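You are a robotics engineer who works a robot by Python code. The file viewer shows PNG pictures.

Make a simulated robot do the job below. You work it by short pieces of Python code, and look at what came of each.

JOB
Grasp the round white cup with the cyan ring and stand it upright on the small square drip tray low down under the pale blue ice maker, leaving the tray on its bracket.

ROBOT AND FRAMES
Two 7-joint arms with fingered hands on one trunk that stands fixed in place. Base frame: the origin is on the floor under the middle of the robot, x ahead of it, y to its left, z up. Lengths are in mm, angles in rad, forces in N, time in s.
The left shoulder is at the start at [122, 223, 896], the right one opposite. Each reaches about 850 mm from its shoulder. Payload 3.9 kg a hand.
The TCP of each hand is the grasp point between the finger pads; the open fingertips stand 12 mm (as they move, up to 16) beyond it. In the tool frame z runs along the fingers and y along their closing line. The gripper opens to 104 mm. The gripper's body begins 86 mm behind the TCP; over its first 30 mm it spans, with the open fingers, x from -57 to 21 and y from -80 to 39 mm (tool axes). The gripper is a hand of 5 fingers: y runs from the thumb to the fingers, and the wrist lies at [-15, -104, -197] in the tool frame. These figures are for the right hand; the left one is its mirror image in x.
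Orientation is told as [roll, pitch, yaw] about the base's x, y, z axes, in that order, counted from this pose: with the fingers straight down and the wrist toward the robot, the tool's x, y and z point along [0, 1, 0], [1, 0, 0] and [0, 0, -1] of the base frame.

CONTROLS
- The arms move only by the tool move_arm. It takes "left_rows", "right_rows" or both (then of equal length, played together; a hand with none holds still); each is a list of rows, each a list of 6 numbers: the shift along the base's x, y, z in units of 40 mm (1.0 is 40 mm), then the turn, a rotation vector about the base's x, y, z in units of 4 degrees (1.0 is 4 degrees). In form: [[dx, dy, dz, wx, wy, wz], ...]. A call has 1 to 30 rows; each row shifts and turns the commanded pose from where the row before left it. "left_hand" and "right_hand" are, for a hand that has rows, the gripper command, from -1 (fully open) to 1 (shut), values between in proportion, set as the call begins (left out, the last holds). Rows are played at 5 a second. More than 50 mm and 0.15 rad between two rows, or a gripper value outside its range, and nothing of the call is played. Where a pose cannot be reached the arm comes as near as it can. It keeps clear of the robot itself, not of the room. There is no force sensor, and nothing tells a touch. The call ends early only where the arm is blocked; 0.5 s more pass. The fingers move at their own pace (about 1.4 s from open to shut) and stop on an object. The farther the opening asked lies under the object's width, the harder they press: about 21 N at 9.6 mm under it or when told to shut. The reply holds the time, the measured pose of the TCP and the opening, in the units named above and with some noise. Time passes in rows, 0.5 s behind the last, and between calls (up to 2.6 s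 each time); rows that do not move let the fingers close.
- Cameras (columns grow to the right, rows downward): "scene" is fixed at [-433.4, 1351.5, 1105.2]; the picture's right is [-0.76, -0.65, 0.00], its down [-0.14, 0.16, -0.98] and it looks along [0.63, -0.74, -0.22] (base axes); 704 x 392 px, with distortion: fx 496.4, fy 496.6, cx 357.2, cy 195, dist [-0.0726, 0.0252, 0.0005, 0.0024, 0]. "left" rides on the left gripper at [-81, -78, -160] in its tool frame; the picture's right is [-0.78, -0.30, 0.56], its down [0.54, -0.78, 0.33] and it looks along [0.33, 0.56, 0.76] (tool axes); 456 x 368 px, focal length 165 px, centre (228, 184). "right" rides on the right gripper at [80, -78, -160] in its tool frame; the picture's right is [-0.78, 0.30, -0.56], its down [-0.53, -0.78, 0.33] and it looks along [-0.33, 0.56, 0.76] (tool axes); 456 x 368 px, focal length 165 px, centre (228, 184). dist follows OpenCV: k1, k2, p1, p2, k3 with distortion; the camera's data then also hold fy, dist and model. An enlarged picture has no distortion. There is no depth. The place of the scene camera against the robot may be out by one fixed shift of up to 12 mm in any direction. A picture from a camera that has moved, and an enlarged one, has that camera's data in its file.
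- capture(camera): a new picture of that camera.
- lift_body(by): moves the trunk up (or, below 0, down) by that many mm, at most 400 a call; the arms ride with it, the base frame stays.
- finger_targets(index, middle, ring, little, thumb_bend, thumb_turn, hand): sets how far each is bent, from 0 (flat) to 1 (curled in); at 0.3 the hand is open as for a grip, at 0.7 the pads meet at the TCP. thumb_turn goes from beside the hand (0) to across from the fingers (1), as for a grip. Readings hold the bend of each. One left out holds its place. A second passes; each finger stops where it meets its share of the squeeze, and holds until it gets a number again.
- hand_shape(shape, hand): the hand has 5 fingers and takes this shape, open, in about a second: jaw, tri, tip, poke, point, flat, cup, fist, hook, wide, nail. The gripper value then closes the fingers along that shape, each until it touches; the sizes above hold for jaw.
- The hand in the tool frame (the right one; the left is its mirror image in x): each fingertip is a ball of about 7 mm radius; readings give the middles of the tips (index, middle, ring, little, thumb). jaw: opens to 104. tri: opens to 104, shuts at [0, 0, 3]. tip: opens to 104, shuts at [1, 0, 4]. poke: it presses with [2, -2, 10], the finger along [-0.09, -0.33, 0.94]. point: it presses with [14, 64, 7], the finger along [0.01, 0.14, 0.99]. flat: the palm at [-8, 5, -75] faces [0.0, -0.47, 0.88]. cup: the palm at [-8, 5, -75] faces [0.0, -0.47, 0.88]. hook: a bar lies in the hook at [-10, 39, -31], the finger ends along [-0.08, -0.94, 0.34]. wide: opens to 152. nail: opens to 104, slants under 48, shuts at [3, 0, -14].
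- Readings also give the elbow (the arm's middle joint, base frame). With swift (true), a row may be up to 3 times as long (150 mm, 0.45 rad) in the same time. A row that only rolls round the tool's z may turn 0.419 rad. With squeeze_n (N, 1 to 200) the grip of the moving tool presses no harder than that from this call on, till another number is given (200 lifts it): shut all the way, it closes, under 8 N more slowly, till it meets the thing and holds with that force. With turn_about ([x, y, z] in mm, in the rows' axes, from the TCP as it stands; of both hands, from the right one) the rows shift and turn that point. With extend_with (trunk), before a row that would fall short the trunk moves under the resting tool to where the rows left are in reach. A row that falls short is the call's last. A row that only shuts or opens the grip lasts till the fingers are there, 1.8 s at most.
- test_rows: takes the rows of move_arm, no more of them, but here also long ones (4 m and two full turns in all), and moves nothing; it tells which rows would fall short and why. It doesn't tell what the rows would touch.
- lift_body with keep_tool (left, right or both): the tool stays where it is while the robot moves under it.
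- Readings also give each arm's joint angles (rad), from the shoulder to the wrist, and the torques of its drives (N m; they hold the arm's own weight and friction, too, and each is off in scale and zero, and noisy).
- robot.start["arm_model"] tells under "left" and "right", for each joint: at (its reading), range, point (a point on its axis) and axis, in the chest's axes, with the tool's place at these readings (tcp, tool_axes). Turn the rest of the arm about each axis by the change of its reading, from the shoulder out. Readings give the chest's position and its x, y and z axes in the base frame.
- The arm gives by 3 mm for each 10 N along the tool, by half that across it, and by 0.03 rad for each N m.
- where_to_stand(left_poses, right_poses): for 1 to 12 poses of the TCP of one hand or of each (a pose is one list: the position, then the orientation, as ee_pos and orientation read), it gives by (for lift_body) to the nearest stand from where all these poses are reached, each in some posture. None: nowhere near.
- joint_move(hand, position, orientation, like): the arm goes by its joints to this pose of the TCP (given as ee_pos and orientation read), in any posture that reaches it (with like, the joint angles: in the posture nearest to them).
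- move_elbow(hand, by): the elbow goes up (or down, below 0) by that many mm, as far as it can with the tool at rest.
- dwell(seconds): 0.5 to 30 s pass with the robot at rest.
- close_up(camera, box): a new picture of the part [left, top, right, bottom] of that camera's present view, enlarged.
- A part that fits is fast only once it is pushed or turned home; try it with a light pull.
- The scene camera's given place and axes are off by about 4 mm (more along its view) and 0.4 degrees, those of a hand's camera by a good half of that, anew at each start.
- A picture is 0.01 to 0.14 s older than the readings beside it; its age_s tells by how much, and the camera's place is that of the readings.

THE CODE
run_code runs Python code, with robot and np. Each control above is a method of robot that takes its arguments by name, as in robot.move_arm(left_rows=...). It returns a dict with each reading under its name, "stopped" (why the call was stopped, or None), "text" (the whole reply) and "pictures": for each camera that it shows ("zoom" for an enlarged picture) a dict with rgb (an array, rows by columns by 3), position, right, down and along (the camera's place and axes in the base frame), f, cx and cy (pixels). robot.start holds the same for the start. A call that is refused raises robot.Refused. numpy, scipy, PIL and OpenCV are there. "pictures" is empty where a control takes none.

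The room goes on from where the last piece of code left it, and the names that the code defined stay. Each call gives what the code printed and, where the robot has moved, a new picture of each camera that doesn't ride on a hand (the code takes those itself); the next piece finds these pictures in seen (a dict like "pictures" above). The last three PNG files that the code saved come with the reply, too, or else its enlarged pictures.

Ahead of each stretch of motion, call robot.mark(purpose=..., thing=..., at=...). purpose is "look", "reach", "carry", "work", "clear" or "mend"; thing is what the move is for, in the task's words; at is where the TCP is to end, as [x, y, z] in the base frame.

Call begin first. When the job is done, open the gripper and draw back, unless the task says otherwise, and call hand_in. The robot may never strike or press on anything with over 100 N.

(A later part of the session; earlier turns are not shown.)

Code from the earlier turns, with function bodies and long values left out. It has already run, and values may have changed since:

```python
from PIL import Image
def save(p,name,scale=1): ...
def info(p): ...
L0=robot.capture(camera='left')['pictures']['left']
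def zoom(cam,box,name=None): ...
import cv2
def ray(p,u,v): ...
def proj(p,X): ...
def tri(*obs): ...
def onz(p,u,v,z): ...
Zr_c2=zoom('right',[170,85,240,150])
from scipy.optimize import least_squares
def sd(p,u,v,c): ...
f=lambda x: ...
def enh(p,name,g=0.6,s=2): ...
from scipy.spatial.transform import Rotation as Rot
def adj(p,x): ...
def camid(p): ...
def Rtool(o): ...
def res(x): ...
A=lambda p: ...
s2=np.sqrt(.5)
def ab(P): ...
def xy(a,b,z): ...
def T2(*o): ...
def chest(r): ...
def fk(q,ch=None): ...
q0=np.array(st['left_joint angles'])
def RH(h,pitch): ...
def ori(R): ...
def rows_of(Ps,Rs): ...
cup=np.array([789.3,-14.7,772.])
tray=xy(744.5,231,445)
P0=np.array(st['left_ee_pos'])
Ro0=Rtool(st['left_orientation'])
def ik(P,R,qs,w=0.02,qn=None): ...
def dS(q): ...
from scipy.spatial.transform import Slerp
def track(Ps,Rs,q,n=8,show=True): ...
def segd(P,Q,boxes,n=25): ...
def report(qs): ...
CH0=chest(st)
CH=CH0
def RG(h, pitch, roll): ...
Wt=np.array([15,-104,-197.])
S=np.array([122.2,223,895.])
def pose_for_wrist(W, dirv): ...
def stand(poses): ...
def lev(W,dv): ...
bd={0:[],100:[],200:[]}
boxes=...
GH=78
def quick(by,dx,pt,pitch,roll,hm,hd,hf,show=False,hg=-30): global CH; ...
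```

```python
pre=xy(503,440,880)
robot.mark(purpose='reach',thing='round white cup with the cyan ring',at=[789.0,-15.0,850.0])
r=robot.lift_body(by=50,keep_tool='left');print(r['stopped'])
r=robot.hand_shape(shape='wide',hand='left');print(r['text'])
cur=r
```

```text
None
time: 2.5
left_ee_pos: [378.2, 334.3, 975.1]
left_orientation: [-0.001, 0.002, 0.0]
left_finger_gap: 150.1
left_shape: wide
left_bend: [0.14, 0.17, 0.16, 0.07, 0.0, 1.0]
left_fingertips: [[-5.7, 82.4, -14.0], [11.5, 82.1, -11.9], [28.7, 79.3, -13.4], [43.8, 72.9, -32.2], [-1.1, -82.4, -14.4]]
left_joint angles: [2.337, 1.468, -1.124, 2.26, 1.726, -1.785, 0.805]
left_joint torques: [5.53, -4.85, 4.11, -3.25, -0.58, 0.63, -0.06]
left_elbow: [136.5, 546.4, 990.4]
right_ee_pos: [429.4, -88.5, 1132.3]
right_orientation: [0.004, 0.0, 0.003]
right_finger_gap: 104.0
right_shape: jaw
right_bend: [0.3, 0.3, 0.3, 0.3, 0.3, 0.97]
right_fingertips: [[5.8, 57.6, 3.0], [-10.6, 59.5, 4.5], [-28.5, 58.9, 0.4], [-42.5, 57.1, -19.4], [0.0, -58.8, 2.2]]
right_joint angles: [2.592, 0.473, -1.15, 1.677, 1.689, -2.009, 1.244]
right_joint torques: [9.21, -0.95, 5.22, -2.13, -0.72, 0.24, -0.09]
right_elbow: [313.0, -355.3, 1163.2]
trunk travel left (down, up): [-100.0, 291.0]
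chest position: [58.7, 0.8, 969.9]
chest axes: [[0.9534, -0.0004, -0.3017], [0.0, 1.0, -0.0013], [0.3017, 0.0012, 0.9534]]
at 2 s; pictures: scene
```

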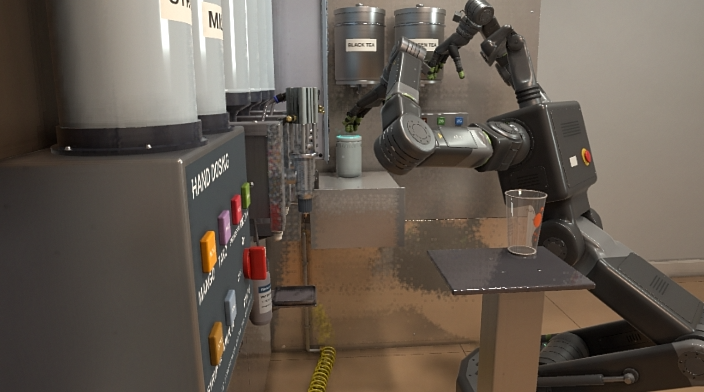

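```python
from scipy.interpolate import PchipInterpolator, CubicSpline
CH=chest(cur)
PITCH,ROLL=25,15
G=lambda h:RG(h,PITCH,ROLL)
def hv(h): return np.array([np.cos(np.radians(h)),np.sin(np.radians(h)),0])
def state(r): return np.array(r['left_ee_pos']),Rtool(r['left_orientation']),np.array(r['left_joint angles'])
def ease(n,k=0.25):
    # trapezoid speed profile
    t=(np.arange(n)+.5)/n;v=np.minimum(1,np.minimum(t,1-t)/k);return np.r_[0,np.cumsum(v)]/v.sum()
handpts=np.array([[x,y,z] for x in(-24,58) for y,z in[(94,-10),(90,-45),(60,-75),(39,-116),(-80,-116)]]+[[0,-92,-10],[0,-85,-60],[-81,-78,-160],[-100,-85,-165],[15,-104,-197]],float)
def handclear(Ps,Rs,pts=handpts):
    b={}
    for P,R in zip(Ps,Rs):
        for X in P+pts@R.T:
            for k,d in segd(X,X,boxes,1).items(): b[k]=min(b.get(k,1e9),round(d))
    return b
def simq(Ps,Rs,q):
    qs=[]
    for P,R in zip(Ps[1:],Rs[1:]):
        q,e=ik(P,R,q);qs.append(q)
        if e>2:print('err',e)
    return qs
Pc,Rc,qc=state(cur)
HG=-30
grasp=cup+[0,0,GH]+4*hv(HG)
pre=grasp-115*hv(HG)+[0,0,25]
s=ease(17)
sl=Slerp([0,1],Rot.from_matrix([Rc,G(HG)]))
ctrl=pre-150*hv(HG)+[0,0,35];print(ab(ctrl),ab(pre))
ctrl=xy(490,290,915)
Ps=[(1-t)**2*Pc+2*t*(1-t)*ctrl+t*t*pre for t in s];Rs=[sl(t).as_matrix() for t in s]
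rows1=rows_of(Ps,Rs);print(np.abs(rows1).max(0),max(np.linalg.norm(x[:3])*40 for x in rows1),max(np.linalg.norm(x[3:])*4 for x in rows1))
qs=simq(Ps,Rs,qc);report(qs);print(handclear(Ps,Rs))
P2=[pre,grasp,grasp+[0,0,28],xy(540,260,772+GH+28),xy(580,235,720),xy(625,231,472+GH),tray+[0,0,GH+27],tray+[0,0,GH]]
R2=[G(HG),G(HG),G(HG),G(-20),G(0),G(10),G(10),G(10)]
report(track(P2,R2,qs[-1],n=4))
print(robot.test_rows(left_rows=rows1+rows_of(P2,R2))['text'])
```

```text
[480.2 316.4 910. ] [519.  461.3 875. ]
[0.65580851 0.68806959 0.22072039 1.03227703 0.79491939 0.7843337 ] 39.03315622477494 6.082988809503003
{'upper-clearcup': 108, 'upper-ice': 105, 'upper-pumps': 90, 'fore-ice': 105, 'fore-pumps': 90} min [ 1.68  0.45 -1.46  1.83  0.04 -1.76  0.82] max [ 2.32  1.47 -1.13  2.35  1.71 -1.43  2.59]
{'table': 293, 'clearcup': 265, 'ice': 12, 'pumps': 41, 'shelf': 72, 'chute': 122}
0 0.5 [ 1.68  0.32 -1.47  1.57  0.03 -1.36  2.59] err 0.0 elbow ab [503.7  71.7 900.3] wrist [389.4 352.3 908.3] 475
0 1.0 [ 1.69  0.16 -1.48  1.26  0.02 -1.2   2.6 ] err 0.0 elbow ab [474.9 113.1 899.5] wrist [404.3 407.9 895.8] 534
1 0.5 [ 1.71  0.16 -1.47  1.26  0.04 -1.21  2.58] err 0.0 elbow ab [476.2 113.5 906.6] wrist [404.3 407.9 909.8] 532
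1 1.0 [ 1.73  0.16 -1.46  1.27  0.06 -1.22  2.55] err 0.0 elbow ab [477.2 113.9 913.7] wrist [404.3 407.9 923.8] 531
2 0.5 [ 1.68  0.55 -1.45  1.93  0.05 -1.58  2.6 ] err 0.0 elbow ab [534.7   1.5 904.4] wrist [386.1 264.9 923.8] 392
2 1.0 [ 1.62  0.93 -1.45  2.42  0.03 -1.77  2.65] err 0.0 elbow ab [ 547.3 -121.7  908.3] wrist [369.1 123.1 923.8] 261
3 0.5 [ 1.47  0.85 -1.57  2.29 -0.18 -1.89  2.79] err 0.0 elbow ab [ 539.4 -106.6  867.6] wrist [368.  142.4 844.8] 296
3 1.0 [ 1.33  0.76 -1.63  2.09 -0.27 -1.97  2.95] err 0.0 elbow ab [525.2 -89.8 827.2] wrist [372.6 164.8 765.7] 353
4 0.5 [ 1.08  0.67 -1.49  1.8  -0.42 -1.85  3.  ] err 0.0 elbow ab [492.1 -90.3 768.7] wrist [389.8 181.2 680.8] 422
4 1.0 [ 0.8   0.5  -1.18  1.45 -0.66 -1.64  3.  ] err 0.0 elbow ab [428.6 -85.4 701.6] wrist [408.6 197.9 595.8] 499
5 0.5 [ 0.84  0.51 -1.1   1.31 -0.64 -1.47  3.  ] err 0.0 elbow ab [438.7 -81.2 710.1] wrist [468.3 197.9 595.7] 524
5 1.0 [ 0.89  0.49 -1.02  1.13 -0.65 -1.29  3.  ] err 0.0 elbow ab [445.1 -67.3 716.7] wrist [528.1 197.9 595.7] 554
6 0.5 [ 0.85  0.44 -0.93  1.07 -0.73 -1.24  3.  ] err 0.0 elbow ab [431.4 -61.6 705.5] wrist [528.1 197.9 582.3] 563
6 1.0 [ 0.81  0.38 -0.83  1.   -0.84 -1.17  3.  ] err 0.0 elbow ab [415.6 -54.  694.3] wrist [528.1 197.9 568.8] 572
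{'upper-table': 96, 'upper-clearcup': 96, 'upper-ice': 109, 'upper-pumps': 95, 'fore-table': 98, 'fore-ice': 109, 'fore-pumps': 95, 'fore-shelf': 117} min [ 0.8   0.16 -1.63  1.   -0.84 -1.97  2.55] max [ 1.73  0.93 -0.83  2.42  0.06 -1.17  3.  ]
every row is in reach
left fingertips at the last pose, as now bent (base frame): [[673.0, 439.0, 556.0], [667.0, 442.0, 540.0], [658.0, 442.0, 525.0], [635.0, 437.0, 517.0], [681.0, 280.0, 513.0]]
at 2 s; pictures: scene
```

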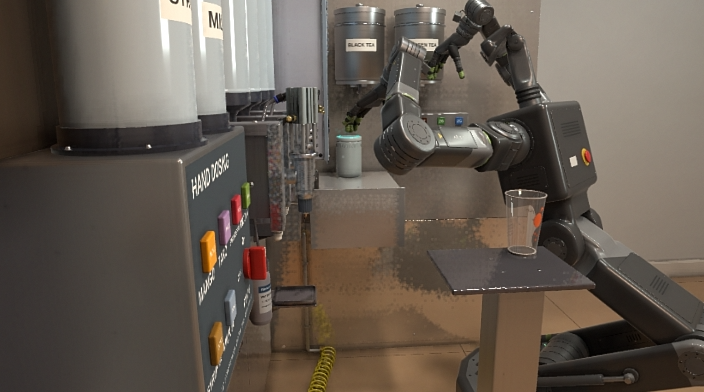

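```python
HG=-25
grasp=cup+[0,0,GH]+4*hv(HG)
pre=grasp-115*hv(HG)+[0,0,22]
sl=Slerp([0,1],Rot.from_matrix([Rc,G(HG)]))
ctrl=xy(462,300,912)
Ps=[(1-t)**2*Pc+2*t*(1-t)*ctrl+t*t*pre for t in s];Rs=[sl(t).as_matrix() for t in s]
rows1=rows_of(Ps,Rs)
qs=simq(Ps,Rs,qc);report(qs);hc=handclear(Ps,Rs);print(hc)
P2=[pre,grasp,grasp+[0,0,28],xy(540,260,772+GH+28),xy(580,235,720),xy(625,231,472+GH),tray+[0,0,GH+27],tray+[0,0,GH]]
R2=[G(HG),G(HG),G(HG),G(-20),G(0),G(10),G(10),G(10)]
t=robot.test_rows(left_rows=rows1+rows_of(P2,R2))['text'];print(t)
if t.startswith('every row') and hc['ice']>22:
    robot.mark(purpose='reach',thing='round white cup with the cyan ring',at=[float(v) for v in grasp])
    cur=robot.move_arm(left_rows=rows1,left_hand=-0.75);print(cur['text']);cmdP,cmdR=Ps[-1],Rs[-1]
    print('pred',np.round(qs[-1],2),pre,ori(G(HG)))
    L1=robot.capture(camera='left')['pictures']['left'];save(L1,'l.png',2)
    R1=robot.capture(camera='right')['pictures']['right'];save(R1,'r.png',2)
```

```text
{'upper-clearcup': 108, 'upper-ice': 104, 'upper-pumps': 90, 'fore-ice': 104, 'fore-pumps': 90} min [ 1.72  0.37 -1.52  1.79  0.06 -1.76  0.82] max [ 2.32  1.46 -1.13  2.39  1.71 -1.52  2.65]
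{'table': 293, 'clearcup': 265, 'ice': 16, 'pumps': 41, 'shelf': 68, 'chute': 138}
every row is in reach
left fingertips at the last pose, as now bent (base frame): [[674.0, 439.0, 556.0], [668.0, 443.0, 540.0], [659.0, 443.0, 525.0], [636.0, 437.0, 517.0], [682.0, 280.0, 513.0]]
at 2 s; pictures: scene
```

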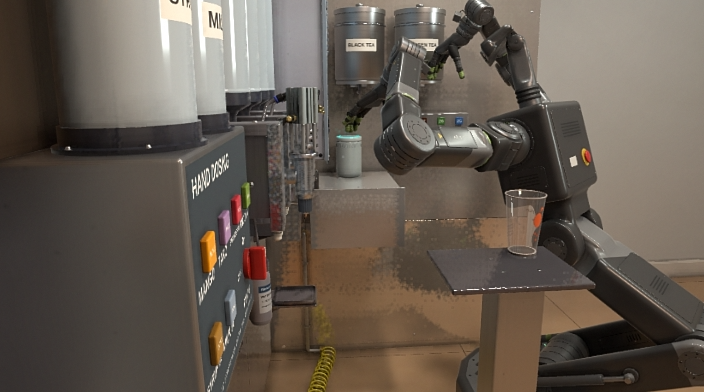

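```python
for i,(P,R) in enumerate(zip(Ps,Rs)):
    X=P+handpts@R.T;a=(X[:,0]+X[:,1])*s2;k=a.argmax();print(i,ab(P),handpts[k],ab(X[k]))
hp=np.array([[-14,84,-8],[-20,84,-35],[12,86,-8],[12,86,-35],[36,82,-10],[36,84,-35],[52,74,-28],[56,72,-50],[-24,60,-75],[58,55,-80],[-24,39,-116],[58,39,-116],[-24,-80,-116],[58,-80,-116],[0,-82,-8],[0,-80,-60],[-81,-78,-160],[-100,-85,-165],[15,-104,-197]],float)
print(handclear(Ps,Rs,hp))
```

```text
0 [503.8  31.  975.1] [ 58.  94. -10.] [611.3  56.5 984.9]
1 [503.1  36.  973.9] [ 58.  94. -10.] [610.7  60.6 983.9]
2 [500.9  50.7 970.5] [ 58.  94. -10.] [609.1  72.7 980.9]
3 [497.5  74.9 964.8] [ 58.  94. -10.] [606.5  92.4 975.7]
4 [493.4 108.1 957. ] [ 58.  94. -10.] [603.2 119.3 968.3]
5 [489.5 147.2 947.8] [ 58.  94. -10.] [599.8 150.6 958.9]
6 [486.7 185.  938.9] [ 58.  94. -10.] [597.  180.7 949.1]
7 [484.9 221.5 930.2] [ 58.  94. -10.] [594.9 209.7 938.8]
8 [484.3 256.7 921.8] [ 58.  94. -10.] [593.4 237.5 928.2]
9 [484.8 290.6 913.8] [ 58.  94. -10.] [592.5 264.4 917.2]
10 [486.3 323.3 906. ] [ 58.  94. -10.] [592.3 290.4 905.9]
11 [489.  354.6 898.5] [ 58.  94. -10.] [592.7 315.6 894.3]
12 [492.8 384.7 891.2] [ 58.  94. -10.] [593.9 340.  882.4]
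13 [497.6 413.5 884.3] [ 58.  94. -10.] [595.8 363.8 870.4]
14 [502.5 436.2 878.8] [ 58.  94. -10.] [597.9 382.9 860.4]
15 [506.4 452.  875. ] [ 58.  94. -10.] [599.8 396.3 853.2]
16 [508.9 461.2 872.7] [ 58.  94. -10.] [601.1 404.3 848.9]
17 [509.8 464.2 872. ] [ 58.  94. -10.] [601.5 406.9 847.5]
{'table': 296, 'clearcup': 273, 'ice': 35, 'pumps': 49, 'shelf': 72, 'chute': 161}
at 2 s; pictures: none, as the robot has not moved
```

```python
robot.mark(purpose='reach',thing='round white cup with the cyan ring',at=[float(v) for v in grasp])
cur=robot.move_arm(left_rows=rows1,left_hand=-0.75);print(cur['text']);cmdP,cmdR=Ps[-1],Rs[-1]
print('pred',np.round(qs[-1],2),pre,ori(G(HG)))
L1=robot.capture(camera='left')['pictures']['left'];save(L1,'l.png',2)
R1=robot.capture(camera='right')['pictures']['right'];save(R1,'r.png',2)
```

```text
time: 6.9
left_ee_pos: [688.1, 32.4, 874.8]
left_orientation: [-1.117, -0.236, 1.022]
left_finger_gap: 131.9
left_shape: wide
left_bend: [0.21, 0.22, 0.2, 0.12, 0.0, 1.0]
left_fingertips: [[-5.9, 72.9, -6.1], [10.4, 74.0, -4.9], [28.5, 74.5, -9.1], [43.2, 70.0, -29.3], [-0.5, -74.4, -7.5]]
left_joint angles: [1.689, 0.37, -1.485, 1.801, 0.04, -1.628, 2.625]
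left_joint torques: [16.51, 0.24, 6.5, 0.62, -1.13, 0.03, -0.19]
left_elbow: [400.7, 325.1, 905.1]
right_ee_pos: [428.4, -88.3, 1132.0]
right_orientation: [0.004, 0.0, 0.003]
right_finger_gap: 104.0
right_shape: jaw
right_bend: [0.3, 0.3, 0.3, 0.3, 0.3, 0.97]
right_fingertips: [[5.8, 57.6, 3.0], [-10.6, 59.5, 4.5], [-28.5, 58.9, 0.4], [-42.5, 57.1, -19.4], [0.0, -58.8, 2.2]]
right_joint angles: [2.58, 0.476, -1.154, 1.691, 1.689, -2.002, 1.251]
right_joint torques: [8.99, -1.16, 5.28, -2.08, -0.71, 0.24, -0.06]
right_elbow: [314.6, -356.9, 1164.2]
left joints allow a turn about the tool's z of: [3.142, -1.571]
trunk travel left (down, up): [-100.0, 291.0]
chest position: [57.8, -1.2, 974.1]
chest axes: [[0.9551, 0.0001, -0.2961], [0.0, 1.0, 0.0002], [0.2961, -0.0002, 0.9551]]
pred [ 1.72  0.37 -1.52  1.79  0.06 -1.62  2.65] [688.69983564  32.21062705 872.        ] [-1.12103786 -0.23677591  1.02170414]
at 7 s; pictures: scene, l.png, r.png
```

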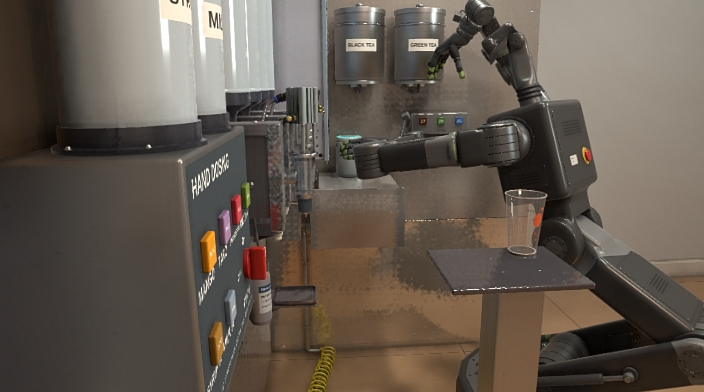

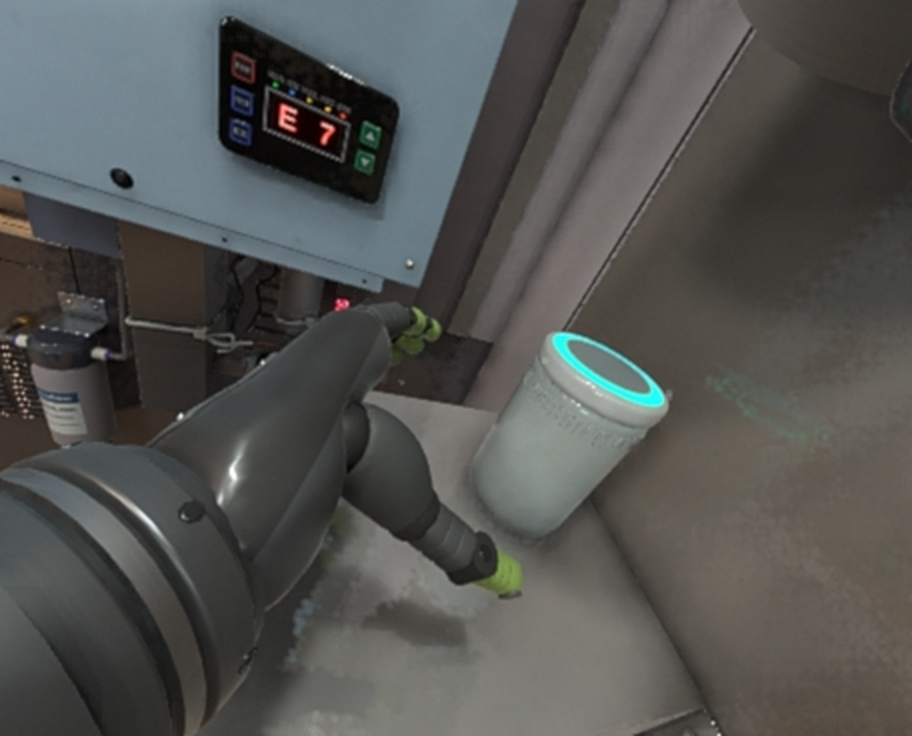

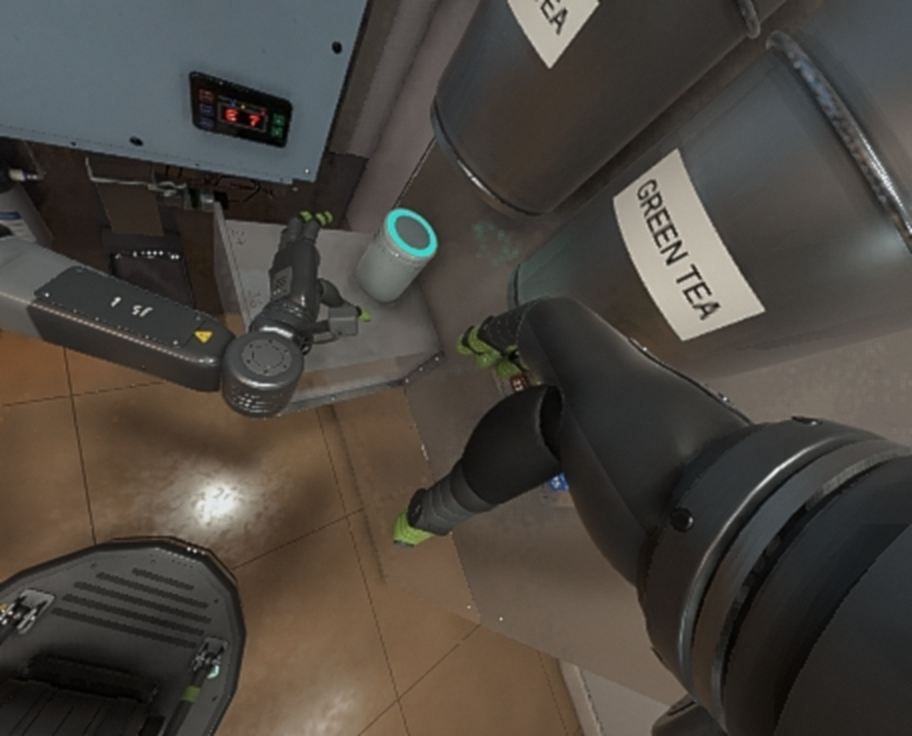

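```python
from PIL import ImageDraw
Z1=zoom('left',[220,150,350,280])
def circ(c,r,z,n=60): t=np.linspace(0,2*np.pi,n);return np.c_[c[0]+r*np.cos(t),c[1]+r*np.sin(t),np.full(n,z)]
def overlay(p,curves,name,s=2,g=1):
    im=Image.fromarray((255*(p['rgb']/255.)**g).astype('uint8'));im=im.resize((im.width*s,im.height*s),Image.LANCZOS);d=ImageDraw.Draw(im)
    for c in curves: d.line([tuple(v) for v in (proj(p,c)+.0)*s],fill=(255,0,0),width=1)
    im.save(name)
overlay(Z1,[circ(cup,46.8,z) for z in(780,850,917)],'a.png')
def ringpts(p):
    im=p['rgb'].astype(int);m=((im[...,1]>190)&(im[...,2]>170)&(im[...,0]<110)).astype('uint8')
    cs,_=cv2.findContours(m,cv2.RETR_EXTERNAL,cv2.CHAIN_APPROX_NONE);c=max(cs,key=len)[:,0,:].astype(float);return c+0.5
def ringfit(ps,x0):
    data=[(p,ringpts(p)[::4]) for p in ps]
    rays=[ray(p,u,v) for p,c in data for u,v in c];O=np.array([r[0] for r in rays]);D=np.array([r[1] for r in rays])
    def f(x):
        X=O+D*((x[2]-O[:,2])/D[:,2])[:,None];return np.linalg.norm(X[:,:2]-x[:2],axis=1)-x[3]
    s=least_squares(f,x0,loss='soft_l1');return s.x.round(1),np.std(s.fun).round(2)
Zr1=zoom('right',[170,90,240,155])
print(ringfit([Z1,A(Zr_c2),A(Zr1)],[789,-15,922,40]))
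print(ringfit([Z1,Zr_c2,Zr1],[789,-15,922,40]))
print(tri((L1,409/2,264/2),(L0,519/2,73/2)),tri((L1,121/2,178/2),(L0,470/2,204/2)))
Z1c=zoom('left',[0,90,160,240],'b.png')
```

```text
(368, 456, 3) {'position': [539.4, -4.2, 996.1], 'right': [0.5113, -0.7751, 0.3712], 'down': [-0.2648, -0.553, -0.79], 'along': [0.8176, 0.3056, -0.4879], 'f': 465.8, 'cx': 66.6, 'cy': 96.2, 'age_s': 0.026}
(368, 456, 3) {'position': [350.6, -8.5, 1292.0], 'right': [0.2973, -0.7761, 0.5561], 'down': [-0.7752, -0.5363, -0.3339], 'along': [0.5574, -0.3318, -0.7611], 'f': 931.6, 'cx': 358.2, 'cy': 532.2, 'age_s': 0.027}
(array([788.5, -14.3, 921.8,  41.9]), np.float64(4.02))
(array([798.1, -13.7, 918.9,  42.8]), np.float64(4.06))
(array([748.4, 144.8, 923. ]), [0.4, 0.4]) (array([626.2, 266.5, 918.6]), [1.2, 1.2])
(368, 456, 3) {'position': [539.4, -4.2, 996.1], 'right': [0.5113, -0.7751, 0.3712], 'down': [-0.2648, -0.553, -0.79], 'along': [0.8176, 0.3056, -0.4879], 'f': 403.7, 'cx': 559.4, 'cy': 230.6, 'age_s': 0.026}
at 7 s; pictures: a.png, b.png
```

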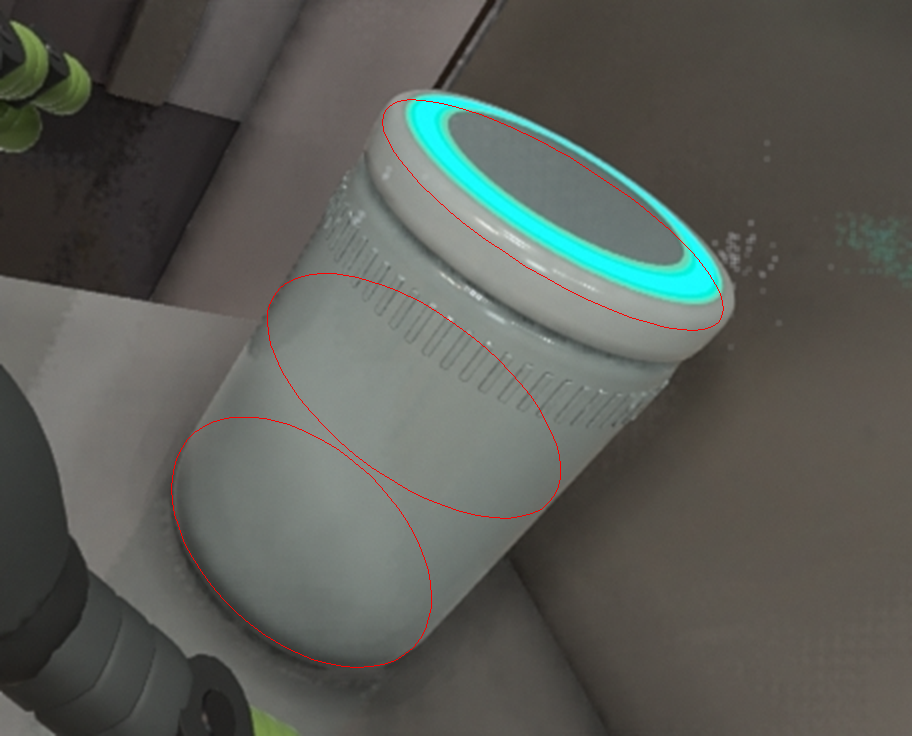

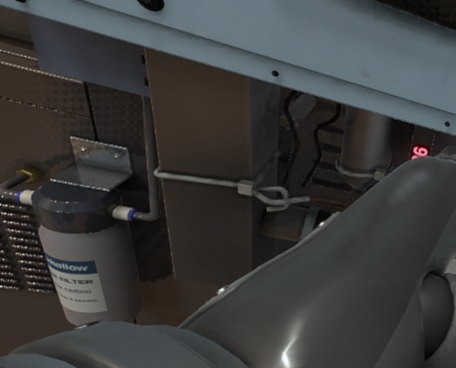

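```python
Pc,Rc,qc=state(cur)
s=ease(8,0.3);sl=Slerp([0,1],Rot.from_matrix([Rc,G(HG)]))
Ps=[Pc+(grasp-Pc)*t for t in s];Rs=[sl(t).as_matrix() for t in s]
robot.mark(purpose='reach',thing='round white cup with the cyan ring',at=[float(v) for v in grasp])
cur=robot.move_arm(left_rows=rows_of(Ps,Rs));print(cur['stopped'],cur['left_ee_pos'],grasp,cur['left_joint torques'])
tq_empty=cur['left_joint torques']
L2=robot.capture(camera='left')['pictures']['left']
if cur['stopped'] is None and np.linalg.norm(np.array(cur['left_ee_pos'])-grasp)<6:
    cur=robot.move_arm(left_rows=[[0]*6],left_hand=1);print(cur['text'])
L3=robot.capture(camera='left')['pictures']['left']
overlay(L2,[circ(cup,46.8,z) for z in(780,850,917)],'a.png')
overlay(L3,[circ(cup,46.8,z) for z in(780,850,917)],'b.png')
Zr3=zoom('right',[140,85,250,180]);overlay(A(Zr3),[circ(cup,41.5,922)],'c.png')
```

```text
None [791.9, -18.2, 850.8] [792.92523115 -16.39047305 850.        ] [19.02, -0.45, 5.83, 0.79, -1.12, -0.05, -0.2]
time: 10.7
left_ee_pos: [792.2, -17.9, 850.6]
left_orientation: [-1.124, -0.239, 1.023]
left_finger_gap: 98.0
left_shape: wide
left_bend: [0.28, 0.4, 0.43, 0.52, 0.33, 0.97]
left_fingertips: [[-5.1, 60.9, 1.9], [10.9, 46.4, 3.4], [27.0, 43.3, 0.3], [42.7, 32.9, -12.0], [-0.2, -61.0, 0.9]]
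left_joint angles: [1.696, 0.108, -1.51, 1.218, 0.017, -1.306, 2.642]
left_joint torques: [19.21, -0.86, 5.59, 1.0, -1.21, 0.23, -0.19]
left_elbow: [417.7, 239.8, 906.0]
right_ee_pos: [428.5, -88.7, 1132.0]
right_orientation: [0.005, 0.0, 0.003]
right_finger_gap: 104.0
right_shape: jaw
right_bend: [0.3, 0.3, 0.3, 0.3, 0.3, 0.97]
right_fingertips: [[5.8, 57.6, 3.0], [-10.6, 59.5, 4.5], [-28.5, 58.9, 0.4], [-42.5, 57.1, -19.4], [0.0, -58.8, 2.2]]
right_joint angles: [2.581, 0.476, -1.152, 1.689, 1.689, -2.004, 1.251]
right_joint torques: [9.24, -1.27, 5.25, -2.1, -0.7, 0.22, -0.06]
right_elbow: [314.6, -356.9, 1164.2]
left joints allow a turn about the tool's z of: [2.443, -1.92]
trunk travel left (down, up): [-100.0, 291.0]
chest position: [58.7, -0.7, 973.1]
chest axes: [[0.9547, 0.0002, -0.2976], [0.0, 1.0, 0.0005], [0.2976, -0.0005, 0.9547]]
(368, 456, 3) {'position': [350.7, -9.0, 1292.0], 'right': [0.2972, -0.7763, 0.5558], 'down': [-0.7754, -0.536, -0.334], 'along': [0.5572, -0.3317, -0.7613], 'f': 637.4, 'cx': 355.8, 'cy': 383.5, 'age_s': 0.015}
at 11 s; pictures: scene, a.png, b.png, c.png
```

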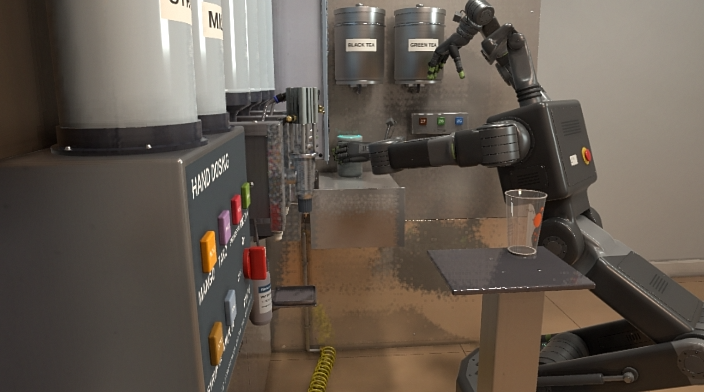

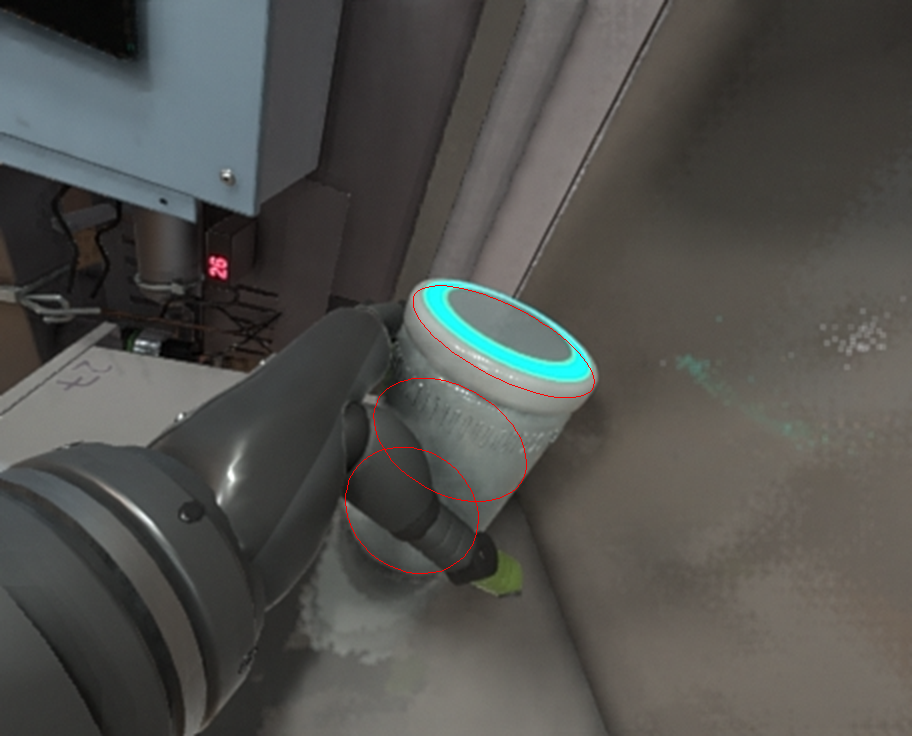

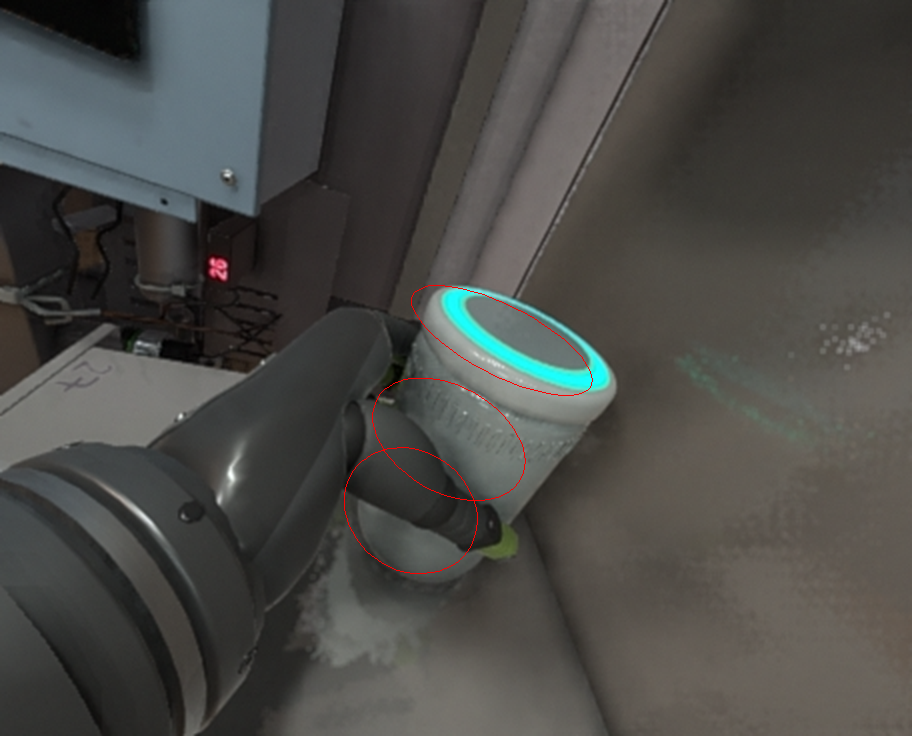

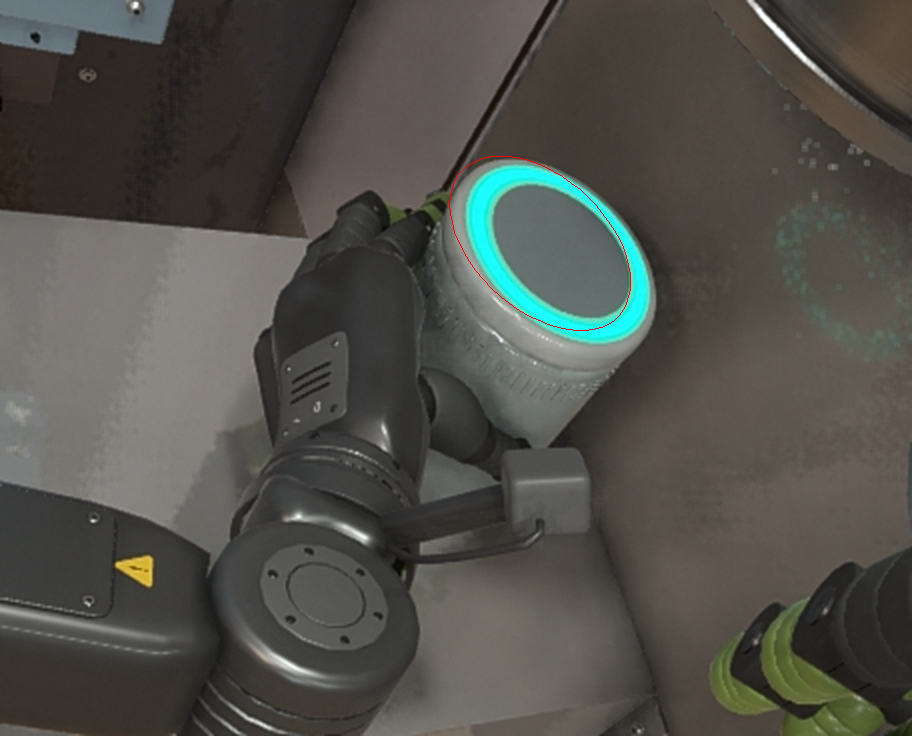

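```python
def ringpts(p):
    im=p['rgb'].astype(int);m=((im[...,1]>190)&(im[...,2]>170)&(im[...,1]-im[...,0]>70)).astype('uint8')
    n,lab,stt,_=cv2.connectedComponentsWithStats(cv2.dilate(m,np.ones((5,5))));k=1+stt[1:,4].argmax();m=m*(lab==k)
    ys,xs=np.nonzero(m);h=cv2.convexHull(np.c_[xs,ys].astype(np.int32));mm=np.zeros_like(m,dtype='uint8');cv2.fillConvexPoly(mm,h,1)
    cs,_=cv2.findContours(mm,cv2.RETR_EXTERNAL,cv2.CHAIN_APPROX_NONE);return cs[0][:,0,:].astype(float)+0.5
print(ringfit([Z1,A(Zr_c2),A(Zr1)],[789,-15,922,40]))
def cupfit(ps,x0,sil=(),RR=41.6):
    rays=[ray(p,u,v) for p in ps for u,v in ringpts(p)[::5]];O=np.array([r[0] for r in rays]);D=np.array([r[1] for r in rays])
    sr=[ray(*o) for o in sil]
    def f(x):
        n=np.array([x[3],x[4],1]);n/=np.linalg.norm(n)
        X=O+D*(((x[:3]-O)@n)/(D@n))[:,None];r=list(np.linalg.norm(X-x[:3],axis=1)-RR)
        for o,d in sr:
            c=np.cross(n,d);c/=np.linalg.norm(c);r.append(4*(abs((x[:3]-o)@c)-46.8))
        return r
    s=least_squares(f,list(x0)+[0,0],x_scale=[1,1,1,.01,.01]);x=s.x;n=np.array([x[3],x[4],1]);n/=np.linalg.norm(n)
    print('top',x[:3].round(1),'tilt deg',np.degrees(x[3:]).round(2),'rms',np.std(s.fun).round(2),np.round(s.fun[len(O):]/4,1));return x[:3],n
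cupfit([Z1],[789,-15,922]);cupfit([Z1,A(Zr1)],[789,-15,922])
Z3=zoom('left',[165,130,325,300]);save(Z3,'a.png',2)
cupfit([Z3],[789,-15,922]);cupfit([Z3,A(Zr3)],[789,-15,922])
Zs3=zoom('scene',[315,125,385,190]);overlay(A(Zs3),[circ(cup,46.8,z) for z in(780,850,917)],'b.png')
```

```text
(array([787.9, -14.3, 922.1,  42.7]), np.float64(0.5))
top [782.6 -14.6 923.6] tilt deg [-0.28  0.11] rms 0.32 []
top [788.1 -14.6 922. ] tilt deg [-0.84  0.18] rms 0.54 []
(368, 456, 3) {'position': [641.3, -55.4, 970.9], 'right': [0.5081, -0.7744, 0.3768], 'down': [-0.2558, -0.5535, -0.7926], 'along': [0.8224, 0.3063, -0.4794], 'f': 356.2, 'cx': 191.2, 'cy': 116.9, 'age_s': 0.047}
top [786.8 -24.6 923.6] tilt deg [-0.4   0.03] rms 0.35 []
top [790.  -23.5 922.5] tilt deg [-1.01  0.05] rms 0.62 []
(390, 704, 3) {'position': [-433.4, 1351.5, 1105.2], 'right': [-0.7618, -0.6478, 0.0], 'down': [-0.1393, 0.1638, -0.9766], 'along': [0.6327, -0.744, -0.2151], 'f': 2972.6, 'cx': 395.3, 'cy': 420.1, 'age_s': 0.105}
at 11 s; pictures: a.png, b.png
```

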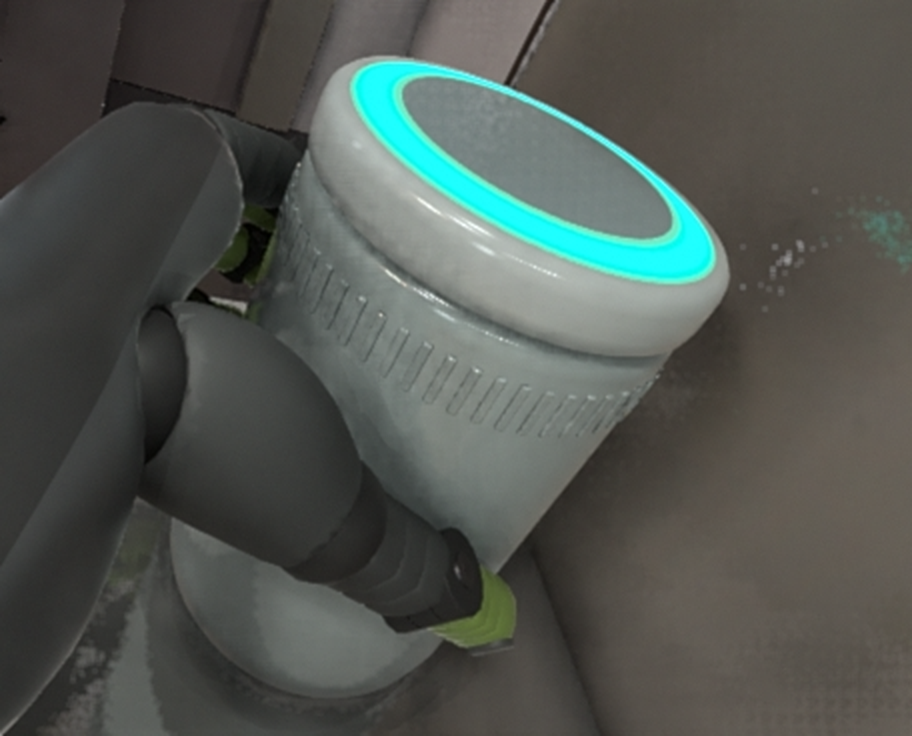

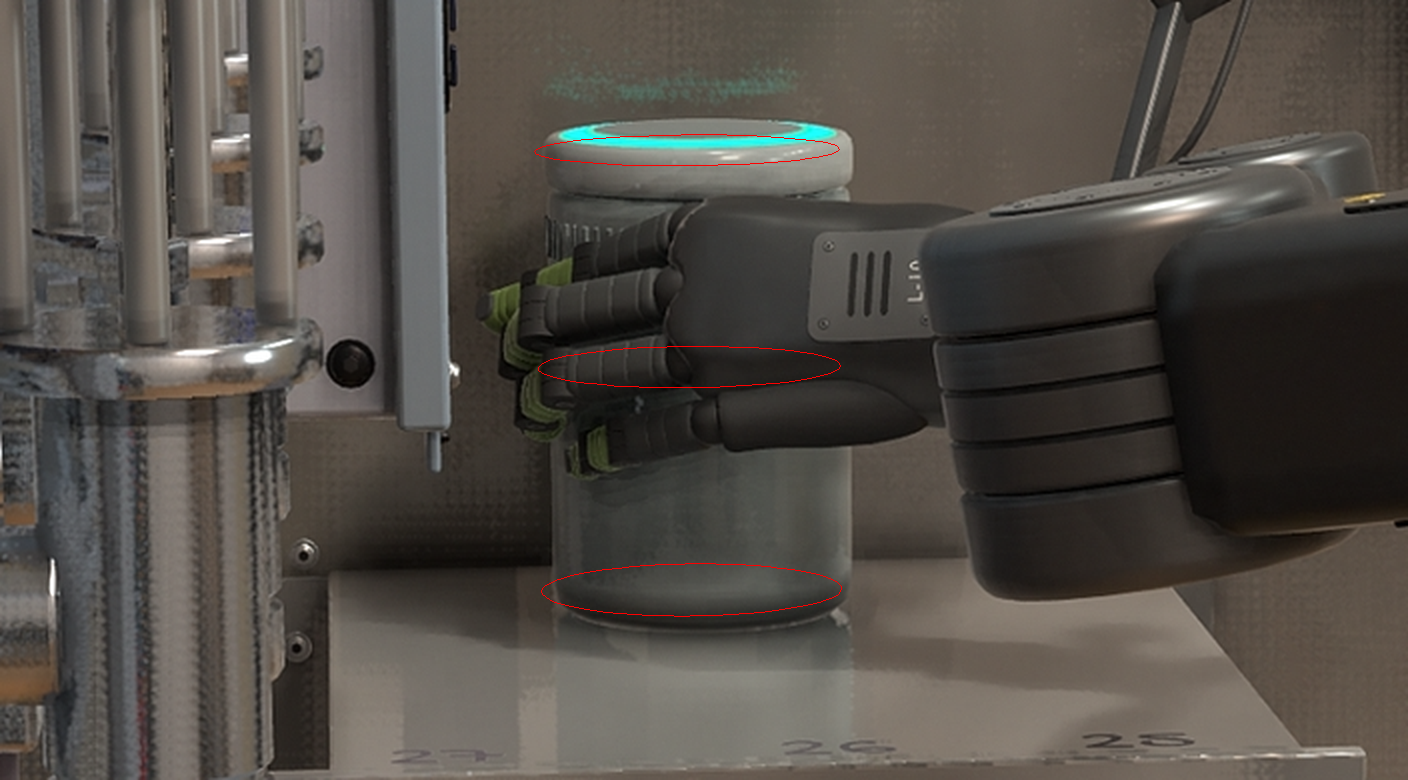

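```python
Pc,Rc,qc=state(cur)
top,nrm=cupfit([Z3,A(Zr3)],[789,-15,922],RR=42.6)
topL,nL=cupfit([Z3],[789,-15,922],RR=42.6)
ref={'top_t':Rc.T@(top-Pc),'topL_t':Rc.T@(topL-Pc),'nL_t':Rc.T@nL,'n_t':Rc.T@np.array([0,0,1.]),'tcp_h':Pc[2]-772}
print(ref)
W1=xy(538,545,879)
s=ease(5,0.35);ctrl=Pc+[0,0,26]
Ps=[(1-t)**2*Pc+2*t*(1-t)*ctrl+t*t*W1 for t in s];Rs=[Rc]*len(s)
robot.mark(purpose='carry',thing='round white cup with the cyan ring',at=[float(v) for v in tray+[0,0,GH]])
cur=robot.move_arm(left_rows=rows_of(Ps,Rs));print(cur['text'])
def inhand(r,name='a.png'):
    Z=robot.close_up(camera='left',box=[165,130,325,300])['pictures']['zoom'];save(Z,name,2)
    P,R,_=state(r);t,n=cupfit([Z],P+[0,0,72],RR=42.6)
    print('shift in tool',(R.T@(t-P)-ref['topL_t']).round(1),'tilt in tool deg',np.degrees(R.T@n-ref['nL_t']).round(2));return Z,t,n
Z4,_,_=inhand(cur)
Zs4=zoom('scene',[315,115,385,190],'b.png')
```

```text
top [790.4 -23.4 922.4] tilt deg [-0.42  0.13] rms 0.48 []
top [790.3 -23.9 922.5] tilt deg [-0.4   0.03] rms 0.36 []
{'top_t': array([-64.71545025,  11.51473794, -29.52290644]), 'topL_t': array([-64.94448461,  11.10061196, -29.44297365]), 'nL_t': array([-0.87417716,  0.23363672, -0.42570903]), 'n_t': array([-0.87620145,  0.23673117, -0.41979682]), 'tcp_h': np.float64(78.60000000000002)}
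time: 12.1
left_ee_pos: [767.6, -3.1, 877.7]
left_orientation: [-1.122, -0.243, 1.023]
left_finger_gap: 90.8
left_shape: wide
left_bend: [0.35, 0.41, 0.43, 0.43, 0.33, 0.99]
left_fingertips: [[-5.2, 50.0, 5.4], [12.3, 43.5, 4.3], [27.0, 43.3, 0.3], [42.4, 43.9, -13.3], [0.6, -54.8, 2.5]]
left_joint angles: [1.737, 0.195, -1.489, 1.407, 0.058, -1.412, 2.608]
left_joint torques: [20.27, -0.92, 7.47, 0.42, -1.9, 0.24, -0.01]
left_elbow: [418.5, 267.1, 917.5]
right_ee_pos: [428.7, -88.7, 1132.0]
right_orientation: [0.005, 0.0, 0.003]
right_finger_gap: 104.0
right_shape: jaw
right_bend: [0.3, 0.3, 0.3, 0.3, 0.3, 0.97]
right_fingertips: [[5.8, 57.6, 3.0], [-10.6, 59.5, 4.5], [-28.5, 58.9, 0.4], [-42.5, 57.1, -19.4], [0.0, -58.8, 2.2]]
right_joint angles: [2.588, 0.475, -1.15, 1.686, 1.691, -2.007, 1.251]
right_joint torques: [9.35, -1.35, 5.36, -1.91, -0.7, 0.23, 0.0]
right_elbow: [316.2, -356.3, 1162.9]
left joints allow a turn about the tool's z of: [2.618, -1.92]
trunk travel left (down, up): [-100.0, 291.0]
chest position: [60.6, -0.7, 971.4]
chest axes: [[0.9538, 0.0001, -0.3004], [0.0, 1.0, 0.0005], [0.3004, -0.0004, 0.9538]]
top [771.7 -16.8 943.7] tilt deg [ 1.29 -7.2 ] rms 0.33 []
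shift in tool [ 0.6 -4.5 10.2] tilt in tool deg [-2.88 -4.99  4.23]
(390, 704, 3) {'position': [-433.4, 1351.5, 1105.2], 'right': [-0.7618, -0.6478, 0.0], 'down': [-0.1393, 0.1638, -0.9766], 'along': [0.6327, -0.744, -0.2151], 'f': 2575.6, 'cx': 389.6, 'cy': 416.1, 'age_s': 0.084}
at 12 s; pictures: scene, a.png, b.png
```

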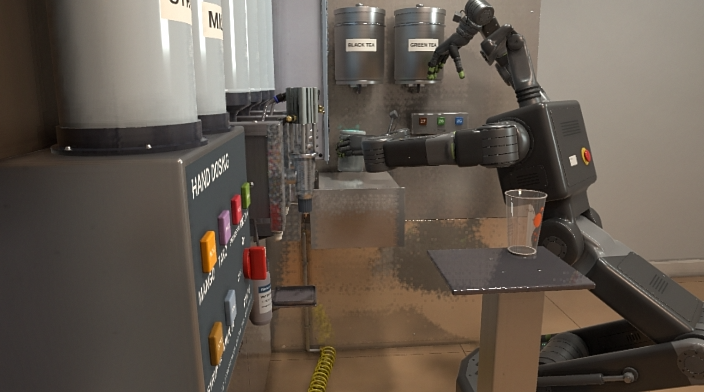

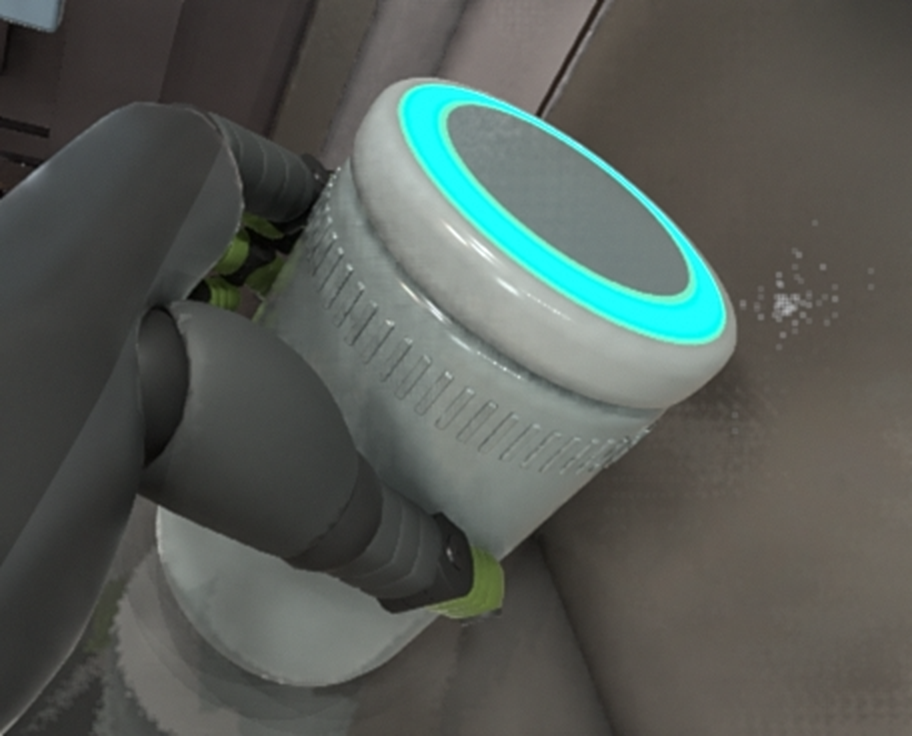

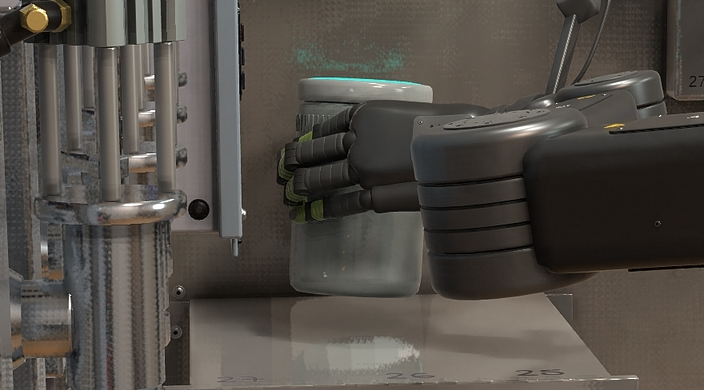

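```python
Z5,t5,n5=inhand(cur)
Zr5=zoom('right',[140,85,250,180])
Zs5=zoom('scene',[315,115,385,190]);
t5b,n5b=cupfit([Z5,A(Zr5),A(Zs5)],t5,RR=42.6)
def cupcurves(t,n):
    u=np.cross(n,[1,0,0]);u/=np.linalg.norm(u);v=np.cross(n,u);a=np.linspace(0,2*np.pi,60)[:,None]
    return [t-n*h+r*(np.cos(a)*u+np.sin(a)*v) for h,r in[(0,42.6),(75,46.8),(142,46.8),(150,39)]]
overlay(A(Zs5),cupcurves(t5,n5),'b.png');overlay(Z5,cupcurves(t5,n5),'a.png');overlay(A(Zr5),cupcurves(t5,n5),'c.png')
```

```text
top [771.7 -16.8 943.6] tilt deg [ 1.38 -7.08] rms 0.31 []
shift in tool [ 0.6 -4.5 10.3] tilt in tool deg [-2.87 -4.83  4.25]
(368, 456, 3) {'position': [351.0, -8.9, 1292.1], 'right': [0.2975, -0.7762, 0.5558], 'down': [-0.7754, -0.5362, -0.3337], 'along': [0.557, -0.3317, -0.7614], 'f': 637.4, 'cx': 355.8, 'cy': 383.5, 'age_s': 0.027}
(390, 704, 3) {'position': [-433.4, 1351.5, 1105.2], 'right': [-0.7618, -0.6478, 0.0], 'down': [-0.1393, 0.1638, -0.9766], 'along': [0.6327, -0.744, -0.2151], 'f': 2575.6, 'cx': 389.6, 'cy': 416.1, 'age_s': 0.084}
top [771.3 -17.  943.5] tilt deg [ 1.28 -6.93] rms 5.51 []
at 12 s; pictures: b.png, a.png, c.png
```

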